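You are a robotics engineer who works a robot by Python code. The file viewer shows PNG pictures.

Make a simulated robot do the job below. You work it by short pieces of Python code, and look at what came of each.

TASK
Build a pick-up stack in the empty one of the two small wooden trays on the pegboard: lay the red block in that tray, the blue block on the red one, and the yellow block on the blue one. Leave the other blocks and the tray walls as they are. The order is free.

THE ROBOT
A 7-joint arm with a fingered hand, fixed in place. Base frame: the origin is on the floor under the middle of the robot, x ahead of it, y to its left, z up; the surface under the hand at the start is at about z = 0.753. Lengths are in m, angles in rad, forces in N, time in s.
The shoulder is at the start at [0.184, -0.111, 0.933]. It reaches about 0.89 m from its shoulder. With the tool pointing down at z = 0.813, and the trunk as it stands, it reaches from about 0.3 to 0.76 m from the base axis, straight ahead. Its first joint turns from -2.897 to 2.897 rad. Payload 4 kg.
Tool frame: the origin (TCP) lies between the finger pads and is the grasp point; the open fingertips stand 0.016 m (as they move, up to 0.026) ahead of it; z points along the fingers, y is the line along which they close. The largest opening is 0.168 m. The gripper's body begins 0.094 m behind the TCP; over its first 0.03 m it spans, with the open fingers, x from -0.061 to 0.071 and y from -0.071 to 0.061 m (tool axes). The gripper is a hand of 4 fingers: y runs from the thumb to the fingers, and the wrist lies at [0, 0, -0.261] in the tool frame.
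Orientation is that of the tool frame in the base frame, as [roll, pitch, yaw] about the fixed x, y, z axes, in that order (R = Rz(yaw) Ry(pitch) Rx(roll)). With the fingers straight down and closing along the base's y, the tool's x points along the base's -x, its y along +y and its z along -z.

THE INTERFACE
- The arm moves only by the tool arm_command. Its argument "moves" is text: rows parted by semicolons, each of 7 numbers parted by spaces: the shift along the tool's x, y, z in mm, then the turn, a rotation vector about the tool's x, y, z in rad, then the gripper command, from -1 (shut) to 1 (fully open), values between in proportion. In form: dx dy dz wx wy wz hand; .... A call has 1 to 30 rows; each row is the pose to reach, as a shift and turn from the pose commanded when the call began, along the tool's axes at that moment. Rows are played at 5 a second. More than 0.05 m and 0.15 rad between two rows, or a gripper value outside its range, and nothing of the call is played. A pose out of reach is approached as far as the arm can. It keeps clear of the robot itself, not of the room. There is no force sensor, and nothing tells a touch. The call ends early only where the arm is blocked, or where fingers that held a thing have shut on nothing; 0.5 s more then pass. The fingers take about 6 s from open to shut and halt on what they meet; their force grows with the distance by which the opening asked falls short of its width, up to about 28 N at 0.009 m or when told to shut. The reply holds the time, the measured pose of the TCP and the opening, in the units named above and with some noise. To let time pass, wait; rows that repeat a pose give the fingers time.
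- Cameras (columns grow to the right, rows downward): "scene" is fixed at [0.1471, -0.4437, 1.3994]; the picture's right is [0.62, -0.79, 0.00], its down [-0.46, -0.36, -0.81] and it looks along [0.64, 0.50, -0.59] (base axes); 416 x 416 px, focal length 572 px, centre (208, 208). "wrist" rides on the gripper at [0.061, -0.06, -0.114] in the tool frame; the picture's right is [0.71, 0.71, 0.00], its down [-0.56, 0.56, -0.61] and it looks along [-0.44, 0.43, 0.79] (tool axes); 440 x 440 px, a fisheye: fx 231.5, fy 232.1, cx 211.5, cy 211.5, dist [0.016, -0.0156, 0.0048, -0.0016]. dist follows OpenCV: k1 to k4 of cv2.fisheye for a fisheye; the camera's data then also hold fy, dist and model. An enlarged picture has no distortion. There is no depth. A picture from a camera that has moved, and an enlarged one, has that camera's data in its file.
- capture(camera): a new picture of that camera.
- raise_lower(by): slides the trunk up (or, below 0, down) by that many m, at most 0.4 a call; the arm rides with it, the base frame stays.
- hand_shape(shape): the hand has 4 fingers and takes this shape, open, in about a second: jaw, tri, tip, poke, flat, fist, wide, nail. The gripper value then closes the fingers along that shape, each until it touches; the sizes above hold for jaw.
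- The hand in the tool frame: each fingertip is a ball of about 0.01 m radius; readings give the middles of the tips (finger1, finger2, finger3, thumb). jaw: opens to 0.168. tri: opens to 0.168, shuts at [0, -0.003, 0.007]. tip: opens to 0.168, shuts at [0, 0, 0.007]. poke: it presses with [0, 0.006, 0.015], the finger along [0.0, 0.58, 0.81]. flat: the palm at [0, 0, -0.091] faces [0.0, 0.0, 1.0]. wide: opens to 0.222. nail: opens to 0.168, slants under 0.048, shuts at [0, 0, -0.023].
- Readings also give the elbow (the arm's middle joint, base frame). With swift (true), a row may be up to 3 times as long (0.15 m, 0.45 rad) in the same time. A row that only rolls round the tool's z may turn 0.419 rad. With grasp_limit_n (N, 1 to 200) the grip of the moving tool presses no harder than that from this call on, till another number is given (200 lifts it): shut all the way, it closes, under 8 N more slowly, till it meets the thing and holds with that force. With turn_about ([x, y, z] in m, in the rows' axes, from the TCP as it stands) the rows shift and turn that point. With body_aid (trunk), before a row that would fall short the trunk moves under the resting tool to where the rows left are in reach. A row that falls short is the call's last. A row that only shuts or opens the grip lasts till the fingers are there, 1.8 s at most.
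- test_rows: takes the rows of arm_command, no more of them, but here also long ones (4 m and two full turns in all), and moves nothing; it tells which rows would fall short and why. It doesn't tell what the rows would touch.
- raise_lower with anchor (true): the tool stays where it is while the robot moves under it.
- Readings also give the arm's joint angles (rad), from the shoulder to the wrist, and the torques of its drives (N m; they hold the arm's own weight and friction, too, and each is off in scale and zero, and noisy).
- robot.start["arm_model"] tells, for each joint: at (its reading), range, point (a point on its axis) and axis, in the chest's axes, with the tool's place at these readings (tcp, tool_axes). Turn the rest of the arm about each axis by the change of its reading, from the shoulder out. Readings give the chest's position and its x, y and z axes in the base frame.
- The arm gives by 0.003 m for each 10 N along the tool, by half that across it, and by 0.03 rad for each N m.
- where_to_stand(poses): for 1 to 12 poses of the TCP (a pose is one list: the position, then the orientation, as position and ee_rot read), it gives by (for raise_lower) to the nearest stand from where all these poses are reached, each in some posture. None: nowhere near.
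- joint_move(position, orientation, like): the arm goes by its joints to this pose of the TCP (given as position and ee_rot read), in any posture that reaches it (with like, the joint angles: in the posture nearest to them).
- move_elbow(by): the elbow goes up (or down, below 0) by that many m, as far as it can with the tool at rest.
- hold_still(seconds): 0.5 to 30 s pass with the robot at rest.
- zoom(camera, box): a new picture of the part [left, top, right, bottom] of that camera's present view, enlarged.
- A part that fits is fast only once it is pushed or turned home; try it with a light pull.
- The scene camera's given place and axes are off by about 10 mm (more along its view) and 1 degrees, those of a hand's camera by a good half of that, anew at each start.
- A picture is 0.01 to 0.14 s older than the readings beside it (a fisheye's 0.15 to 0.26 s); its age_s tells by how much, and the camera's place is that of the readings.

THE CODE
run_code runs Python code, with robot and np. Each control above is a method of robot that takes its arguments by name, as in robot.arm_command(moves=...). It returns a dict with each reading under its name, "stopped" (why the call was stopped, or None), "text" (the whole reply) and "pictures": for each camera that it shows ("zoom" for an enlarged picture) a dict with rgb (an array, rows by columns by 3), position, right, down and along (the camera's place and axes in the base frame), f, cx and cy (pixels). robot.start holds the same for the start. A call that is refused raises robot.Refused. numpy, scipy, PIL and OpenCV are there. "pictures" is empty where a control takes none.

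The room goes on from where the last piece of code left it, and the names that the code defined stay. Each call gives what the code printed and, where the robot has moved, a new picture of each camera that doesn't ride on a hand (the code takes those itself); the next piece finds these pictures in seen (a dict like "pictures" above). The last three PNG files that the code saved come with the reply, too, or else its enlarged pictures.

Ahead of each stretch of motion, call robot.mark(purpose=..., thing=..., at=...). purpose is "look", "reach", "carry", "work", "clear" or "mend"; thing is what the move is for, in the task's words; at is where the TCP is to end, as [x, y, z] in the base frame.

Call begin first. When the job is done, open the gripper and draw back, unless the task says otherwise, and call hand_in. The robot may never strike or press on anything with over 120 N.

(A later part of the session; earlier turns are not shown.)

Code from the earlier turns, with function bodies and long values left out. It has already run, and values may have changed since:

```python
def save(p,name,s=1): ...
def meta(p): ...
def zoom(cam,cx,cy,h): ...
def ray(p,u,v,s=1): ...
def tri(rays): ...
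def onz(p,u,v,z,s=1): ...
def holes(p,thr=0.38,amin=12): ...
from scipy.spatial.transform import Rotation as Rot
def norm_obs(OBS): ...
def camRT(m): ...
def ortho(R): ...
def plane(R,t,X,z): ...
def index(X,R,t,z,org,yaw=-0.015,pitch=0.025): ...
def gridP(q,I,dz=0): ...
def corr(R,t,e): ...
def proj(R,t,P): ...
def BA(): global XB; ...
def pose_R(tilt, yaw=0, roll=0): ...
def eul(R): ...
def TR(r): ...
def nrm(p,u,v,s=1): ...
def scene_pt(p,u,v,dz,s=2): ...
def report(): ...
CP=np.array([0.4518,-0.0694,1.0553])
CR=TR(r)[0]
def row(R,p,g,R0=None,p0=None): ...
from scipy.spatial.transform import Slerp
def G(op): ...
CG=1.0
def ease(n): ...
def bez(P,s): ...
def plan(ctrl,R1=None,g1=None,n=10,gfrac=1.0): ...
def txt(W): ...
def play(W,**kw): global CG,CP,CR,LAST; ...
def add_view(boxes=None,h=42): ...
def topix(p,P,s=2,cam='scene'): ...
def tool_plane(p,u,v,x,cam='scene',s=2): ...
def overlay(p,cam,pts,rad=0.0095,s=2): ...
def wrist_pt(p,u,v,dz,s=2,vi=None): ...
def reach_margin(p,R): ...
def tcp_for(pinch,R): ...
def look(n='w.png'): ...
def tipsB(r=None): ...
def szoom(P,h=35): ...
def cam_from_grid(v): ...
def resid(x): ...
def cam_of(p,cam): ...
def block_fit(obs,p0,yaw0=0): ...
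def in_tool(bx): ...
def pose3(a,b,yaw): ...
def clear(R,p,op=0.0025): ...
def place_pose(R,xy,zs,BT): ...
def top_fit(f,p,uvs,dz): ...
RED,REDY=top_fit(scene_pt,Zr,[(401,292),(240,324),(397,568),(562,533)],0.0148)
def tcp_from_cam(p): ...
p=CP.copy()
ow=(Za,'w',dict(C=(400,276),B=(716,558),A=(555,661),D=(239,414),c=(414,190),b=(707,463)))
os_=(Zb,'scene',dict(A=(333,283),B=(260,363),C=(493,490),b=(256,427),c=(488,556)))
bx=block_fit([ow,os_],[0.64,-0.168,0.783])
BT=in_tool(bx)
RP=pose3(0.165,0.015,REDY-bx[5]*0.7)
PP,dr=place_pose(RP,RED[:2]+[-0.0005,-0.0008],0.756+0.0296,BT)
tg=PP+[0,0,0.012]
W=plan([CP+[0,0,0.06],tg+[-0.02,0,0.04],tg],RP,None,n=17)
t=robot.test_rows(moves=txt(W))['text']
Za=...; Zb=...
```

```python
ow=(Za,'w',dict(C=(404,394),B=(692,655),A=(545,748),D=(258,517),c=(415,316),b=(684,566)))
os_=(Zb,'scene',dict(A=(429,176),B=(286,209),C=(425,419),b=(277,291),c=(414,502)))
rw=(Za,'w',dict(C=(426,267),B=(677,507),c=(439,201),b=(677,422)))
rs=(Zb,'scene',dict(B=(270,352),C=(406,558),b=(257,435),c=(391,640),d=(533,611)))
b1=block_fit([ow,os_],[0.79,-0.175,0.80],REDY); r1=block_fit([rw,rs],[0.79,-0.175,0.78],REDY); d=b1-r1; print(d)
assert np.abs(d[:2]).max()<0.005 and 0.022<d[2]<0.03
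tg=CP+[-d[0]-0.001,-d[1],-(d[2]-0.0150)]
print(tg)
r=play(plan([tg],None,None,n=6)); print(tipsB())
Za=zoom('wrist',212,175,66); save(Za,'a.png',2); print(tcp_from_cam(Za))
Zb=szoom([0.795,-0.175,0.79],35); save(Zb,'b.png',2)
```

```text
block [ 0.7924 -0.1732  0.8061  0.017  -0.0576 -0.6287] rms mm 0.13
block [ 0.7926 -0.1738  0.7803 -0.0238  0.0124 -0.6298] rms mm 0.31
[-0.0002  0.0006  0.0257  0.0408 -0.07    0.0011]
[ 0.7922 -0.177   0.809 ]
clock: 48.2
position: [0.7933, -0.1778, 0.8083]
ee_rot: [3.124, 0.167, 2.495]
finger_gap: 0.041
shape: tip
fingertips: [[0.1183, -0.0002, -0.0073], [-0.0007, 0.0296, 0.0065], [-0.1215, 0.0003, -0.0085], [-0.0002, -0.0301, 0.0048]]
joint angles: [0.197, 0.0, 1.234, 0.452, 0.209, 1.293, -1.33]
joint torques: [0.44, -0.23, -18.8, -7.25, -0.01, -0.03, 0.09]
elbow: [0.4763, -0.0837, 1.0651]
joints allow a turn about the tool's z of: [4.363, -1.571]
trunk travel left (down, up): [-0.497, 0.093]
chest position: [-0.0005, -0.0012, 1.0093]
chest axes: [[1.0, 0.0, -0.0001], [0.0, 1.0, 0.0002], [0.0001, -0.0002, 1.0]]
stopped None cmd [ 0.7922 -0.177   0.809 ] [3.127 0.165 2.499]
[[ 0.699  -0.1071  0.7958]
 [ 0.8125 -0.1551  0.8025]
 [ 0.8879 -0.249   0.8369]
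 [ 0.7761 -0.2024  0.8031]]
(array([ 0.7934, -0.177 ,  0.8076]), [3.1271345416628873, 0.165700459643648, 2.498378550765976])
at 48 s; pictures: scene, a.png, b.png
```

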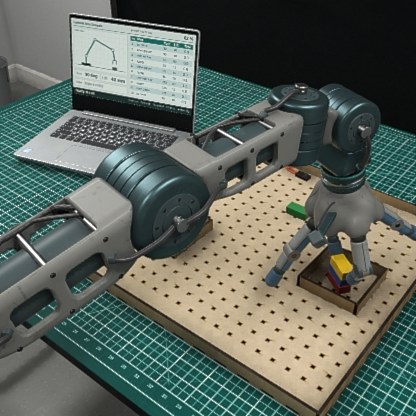

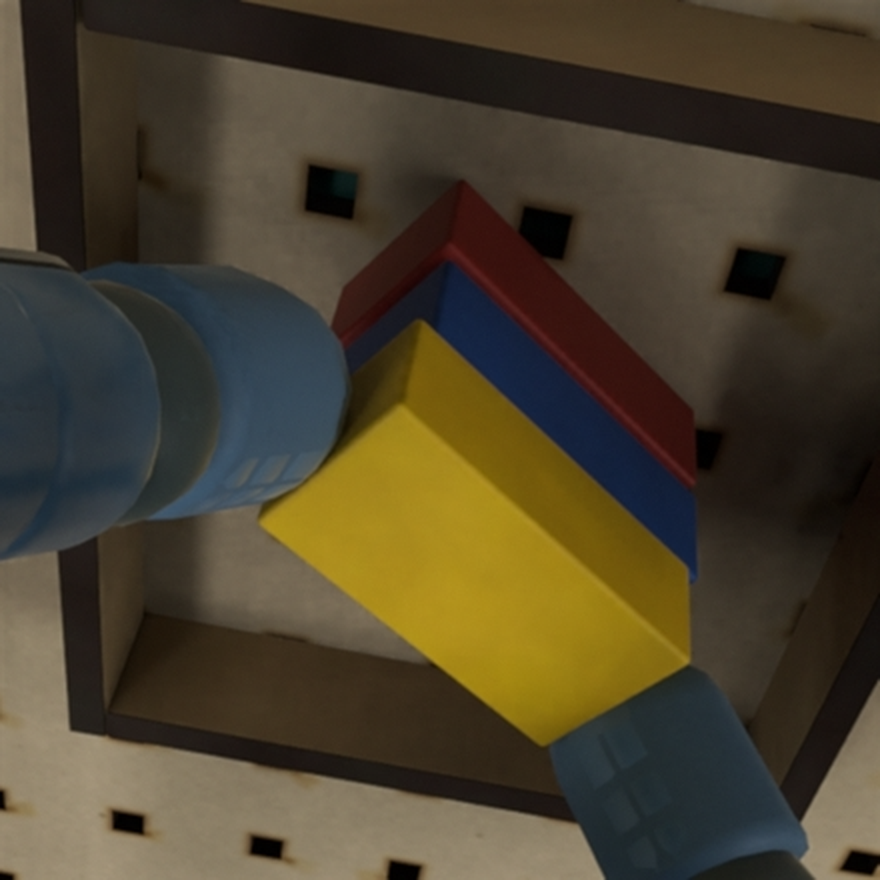

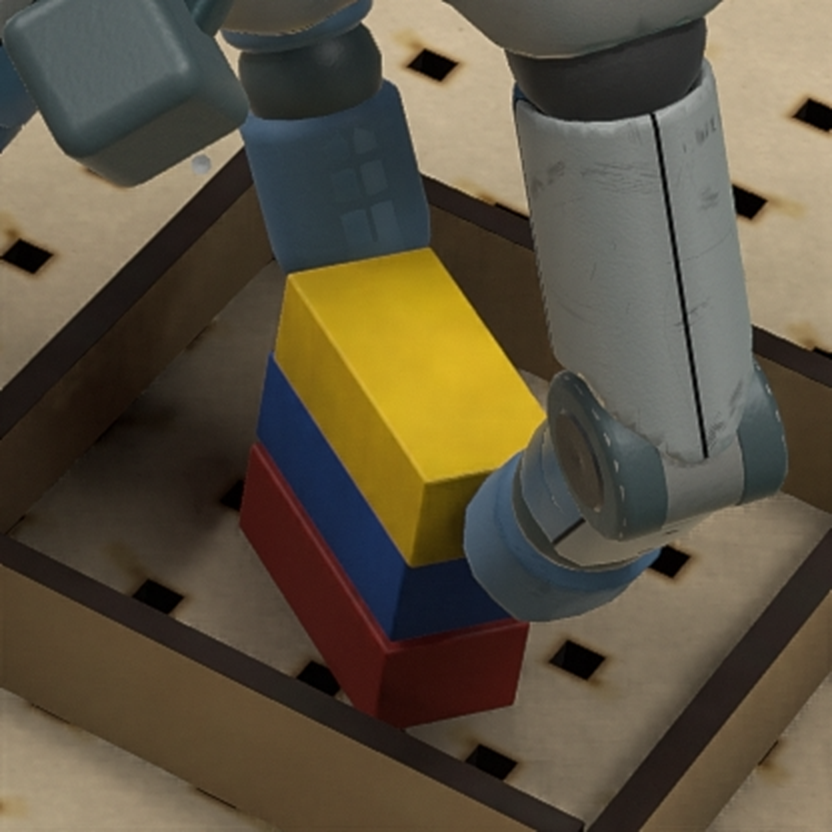

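```python
end=np.array([0.66,-0.10,0.93])
robot.mark(purpose='clear',thing='yellow block',at=end.tolist())
p=CP.copy(); back=np.array([-0.8,0.6,0])
W=[(CR,p,G(0.05))]+[(CR,p+back*b+[0,0,dz],G(o)) for b,dz,o in ((0,0.001,0.055),(0.001,0.005,0.060),(0.003,0.012,0.065))]
sv=(CP,CG); CP,CG=W[-1][1],W[-1][2]
ctrl=[CP,CP+back*0.012+[0,0,0.05],end+[0.04,-0.025,-0.01],end]; n=19
sl=Slerp([0,1],Rot.from_matrix([CR,pose_R(0.1,-0.4)]))
for i in range(1,n+1):
    s=np.sin(i/n*np.pi/2)
    W.append((sl(min(s,1)).as_matrix(),bez(ctrl,s),min(1,CG+(1-CG)*i/n)))
CP,CG=sv
print([clear(w[0],w[1])['reach'] for w in W])
r=play(W)
Zb=szoom([0.797,-0.175,0.78],50); save(Zb,'b.png',2)
Zc=zoom('scene',172,230,50); save(Zc,'c.png',2)
look()
```

```text
[4.3, 4.2, 4.7, 5.7, 7.1, 10.8, 16.5, 23.5, 31.4, 39.8, 48.3, 56.5, 64.3, 71.5, 77.9, 83.4, 88.1, 92.0, 95.1, 97.5, 99.1, 100.1, 100.4]
clock: 53.9
position: [0.6596, -0.0991, 0.929]
ee_rot: [-3.141, 0.101, 2.74]
finger_gap: 0.1679
shape: tip
fingertips: [[0.1234, -0.0006, -0.0126], [0.0, 0.0931, 0.0071], [-0.1239, -0.0004, -0.0121], [0.0005, -0.0936, 0.0066]]
joint angles: [0.161, -0.021, 0.389, 1.482, 0.068, 1.173, -1.374]
joint torques: [0.26, -0.02, -12.97, -6.76, 0.2, -0.11, 0.01]
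elbow: [0.3555, -0.0466, 1.237]
joints allow a turn about the tool's z of: [4.538, -1.745]
trunk travel left (down, up): [-0.497, 0.093]
chest position: [-0.0006, -0.0008, 1.0094]
chest axes: [[1.0, 0.0, 0.0001], [0.0, 1.0, -0.0003], [-0.0001, 0.0003, 1.0]]
stopped None cmd [ 0.66 -0.1   0.93] [3.142 0.1   2.742]
at 54 s; pictures: scene, b.png, c.png, w.png
```

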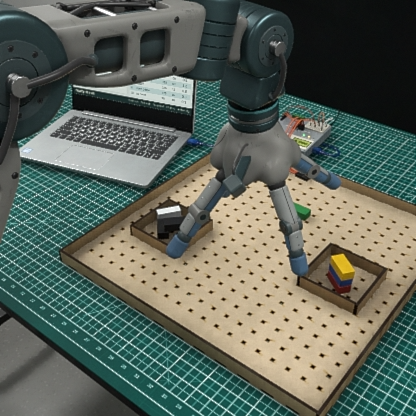

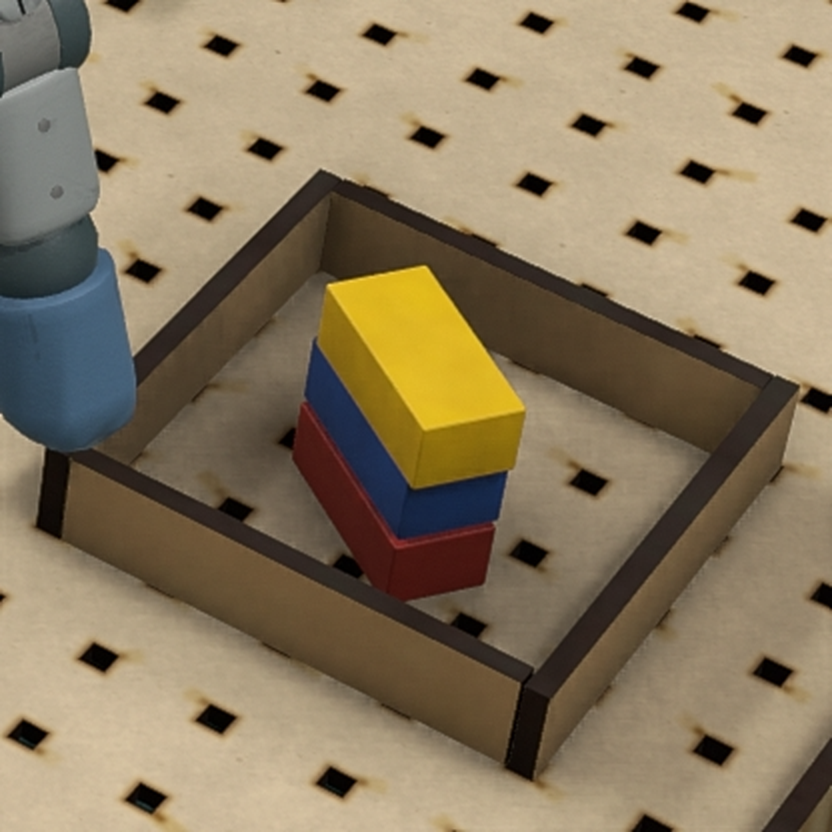

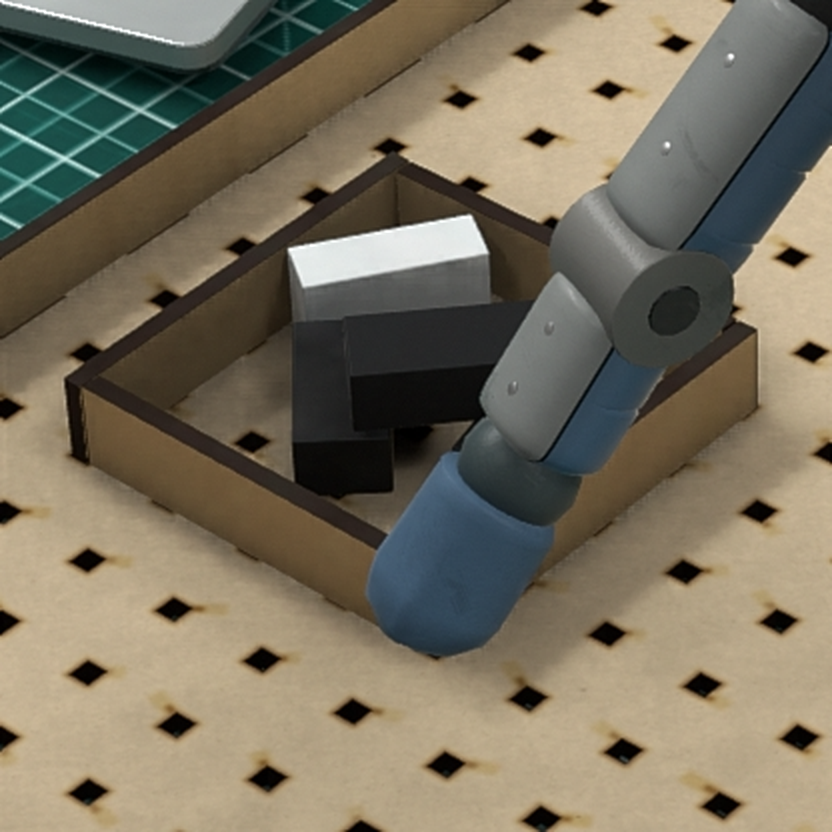

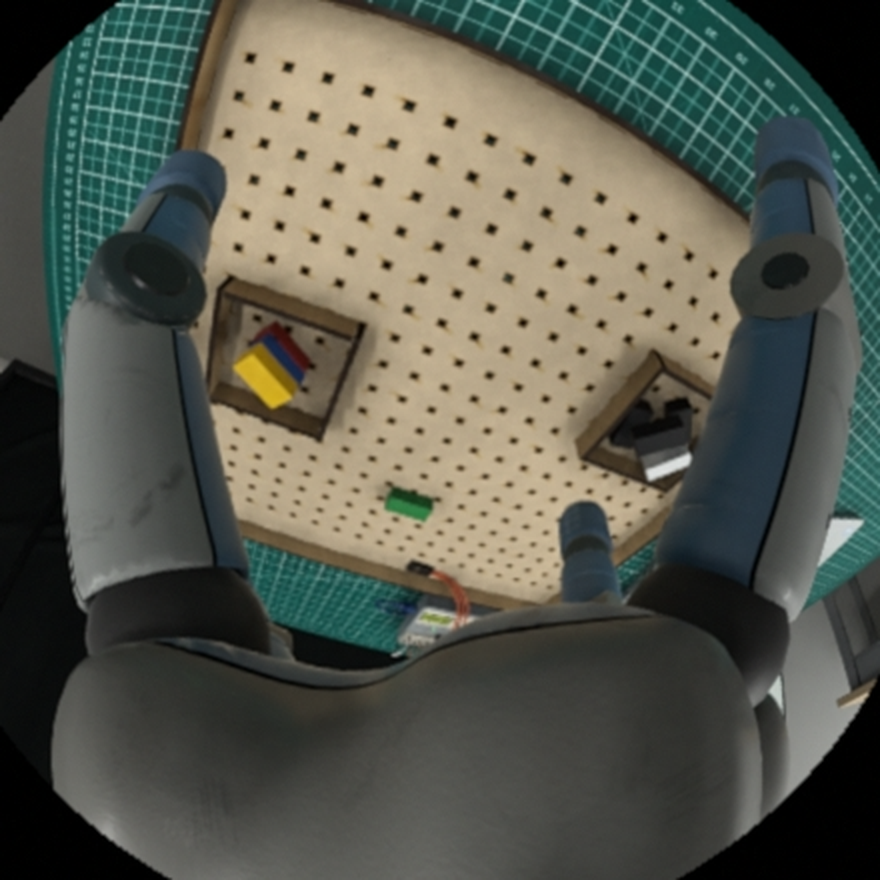

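Request:
hand_in()

```text
Handed in.
```

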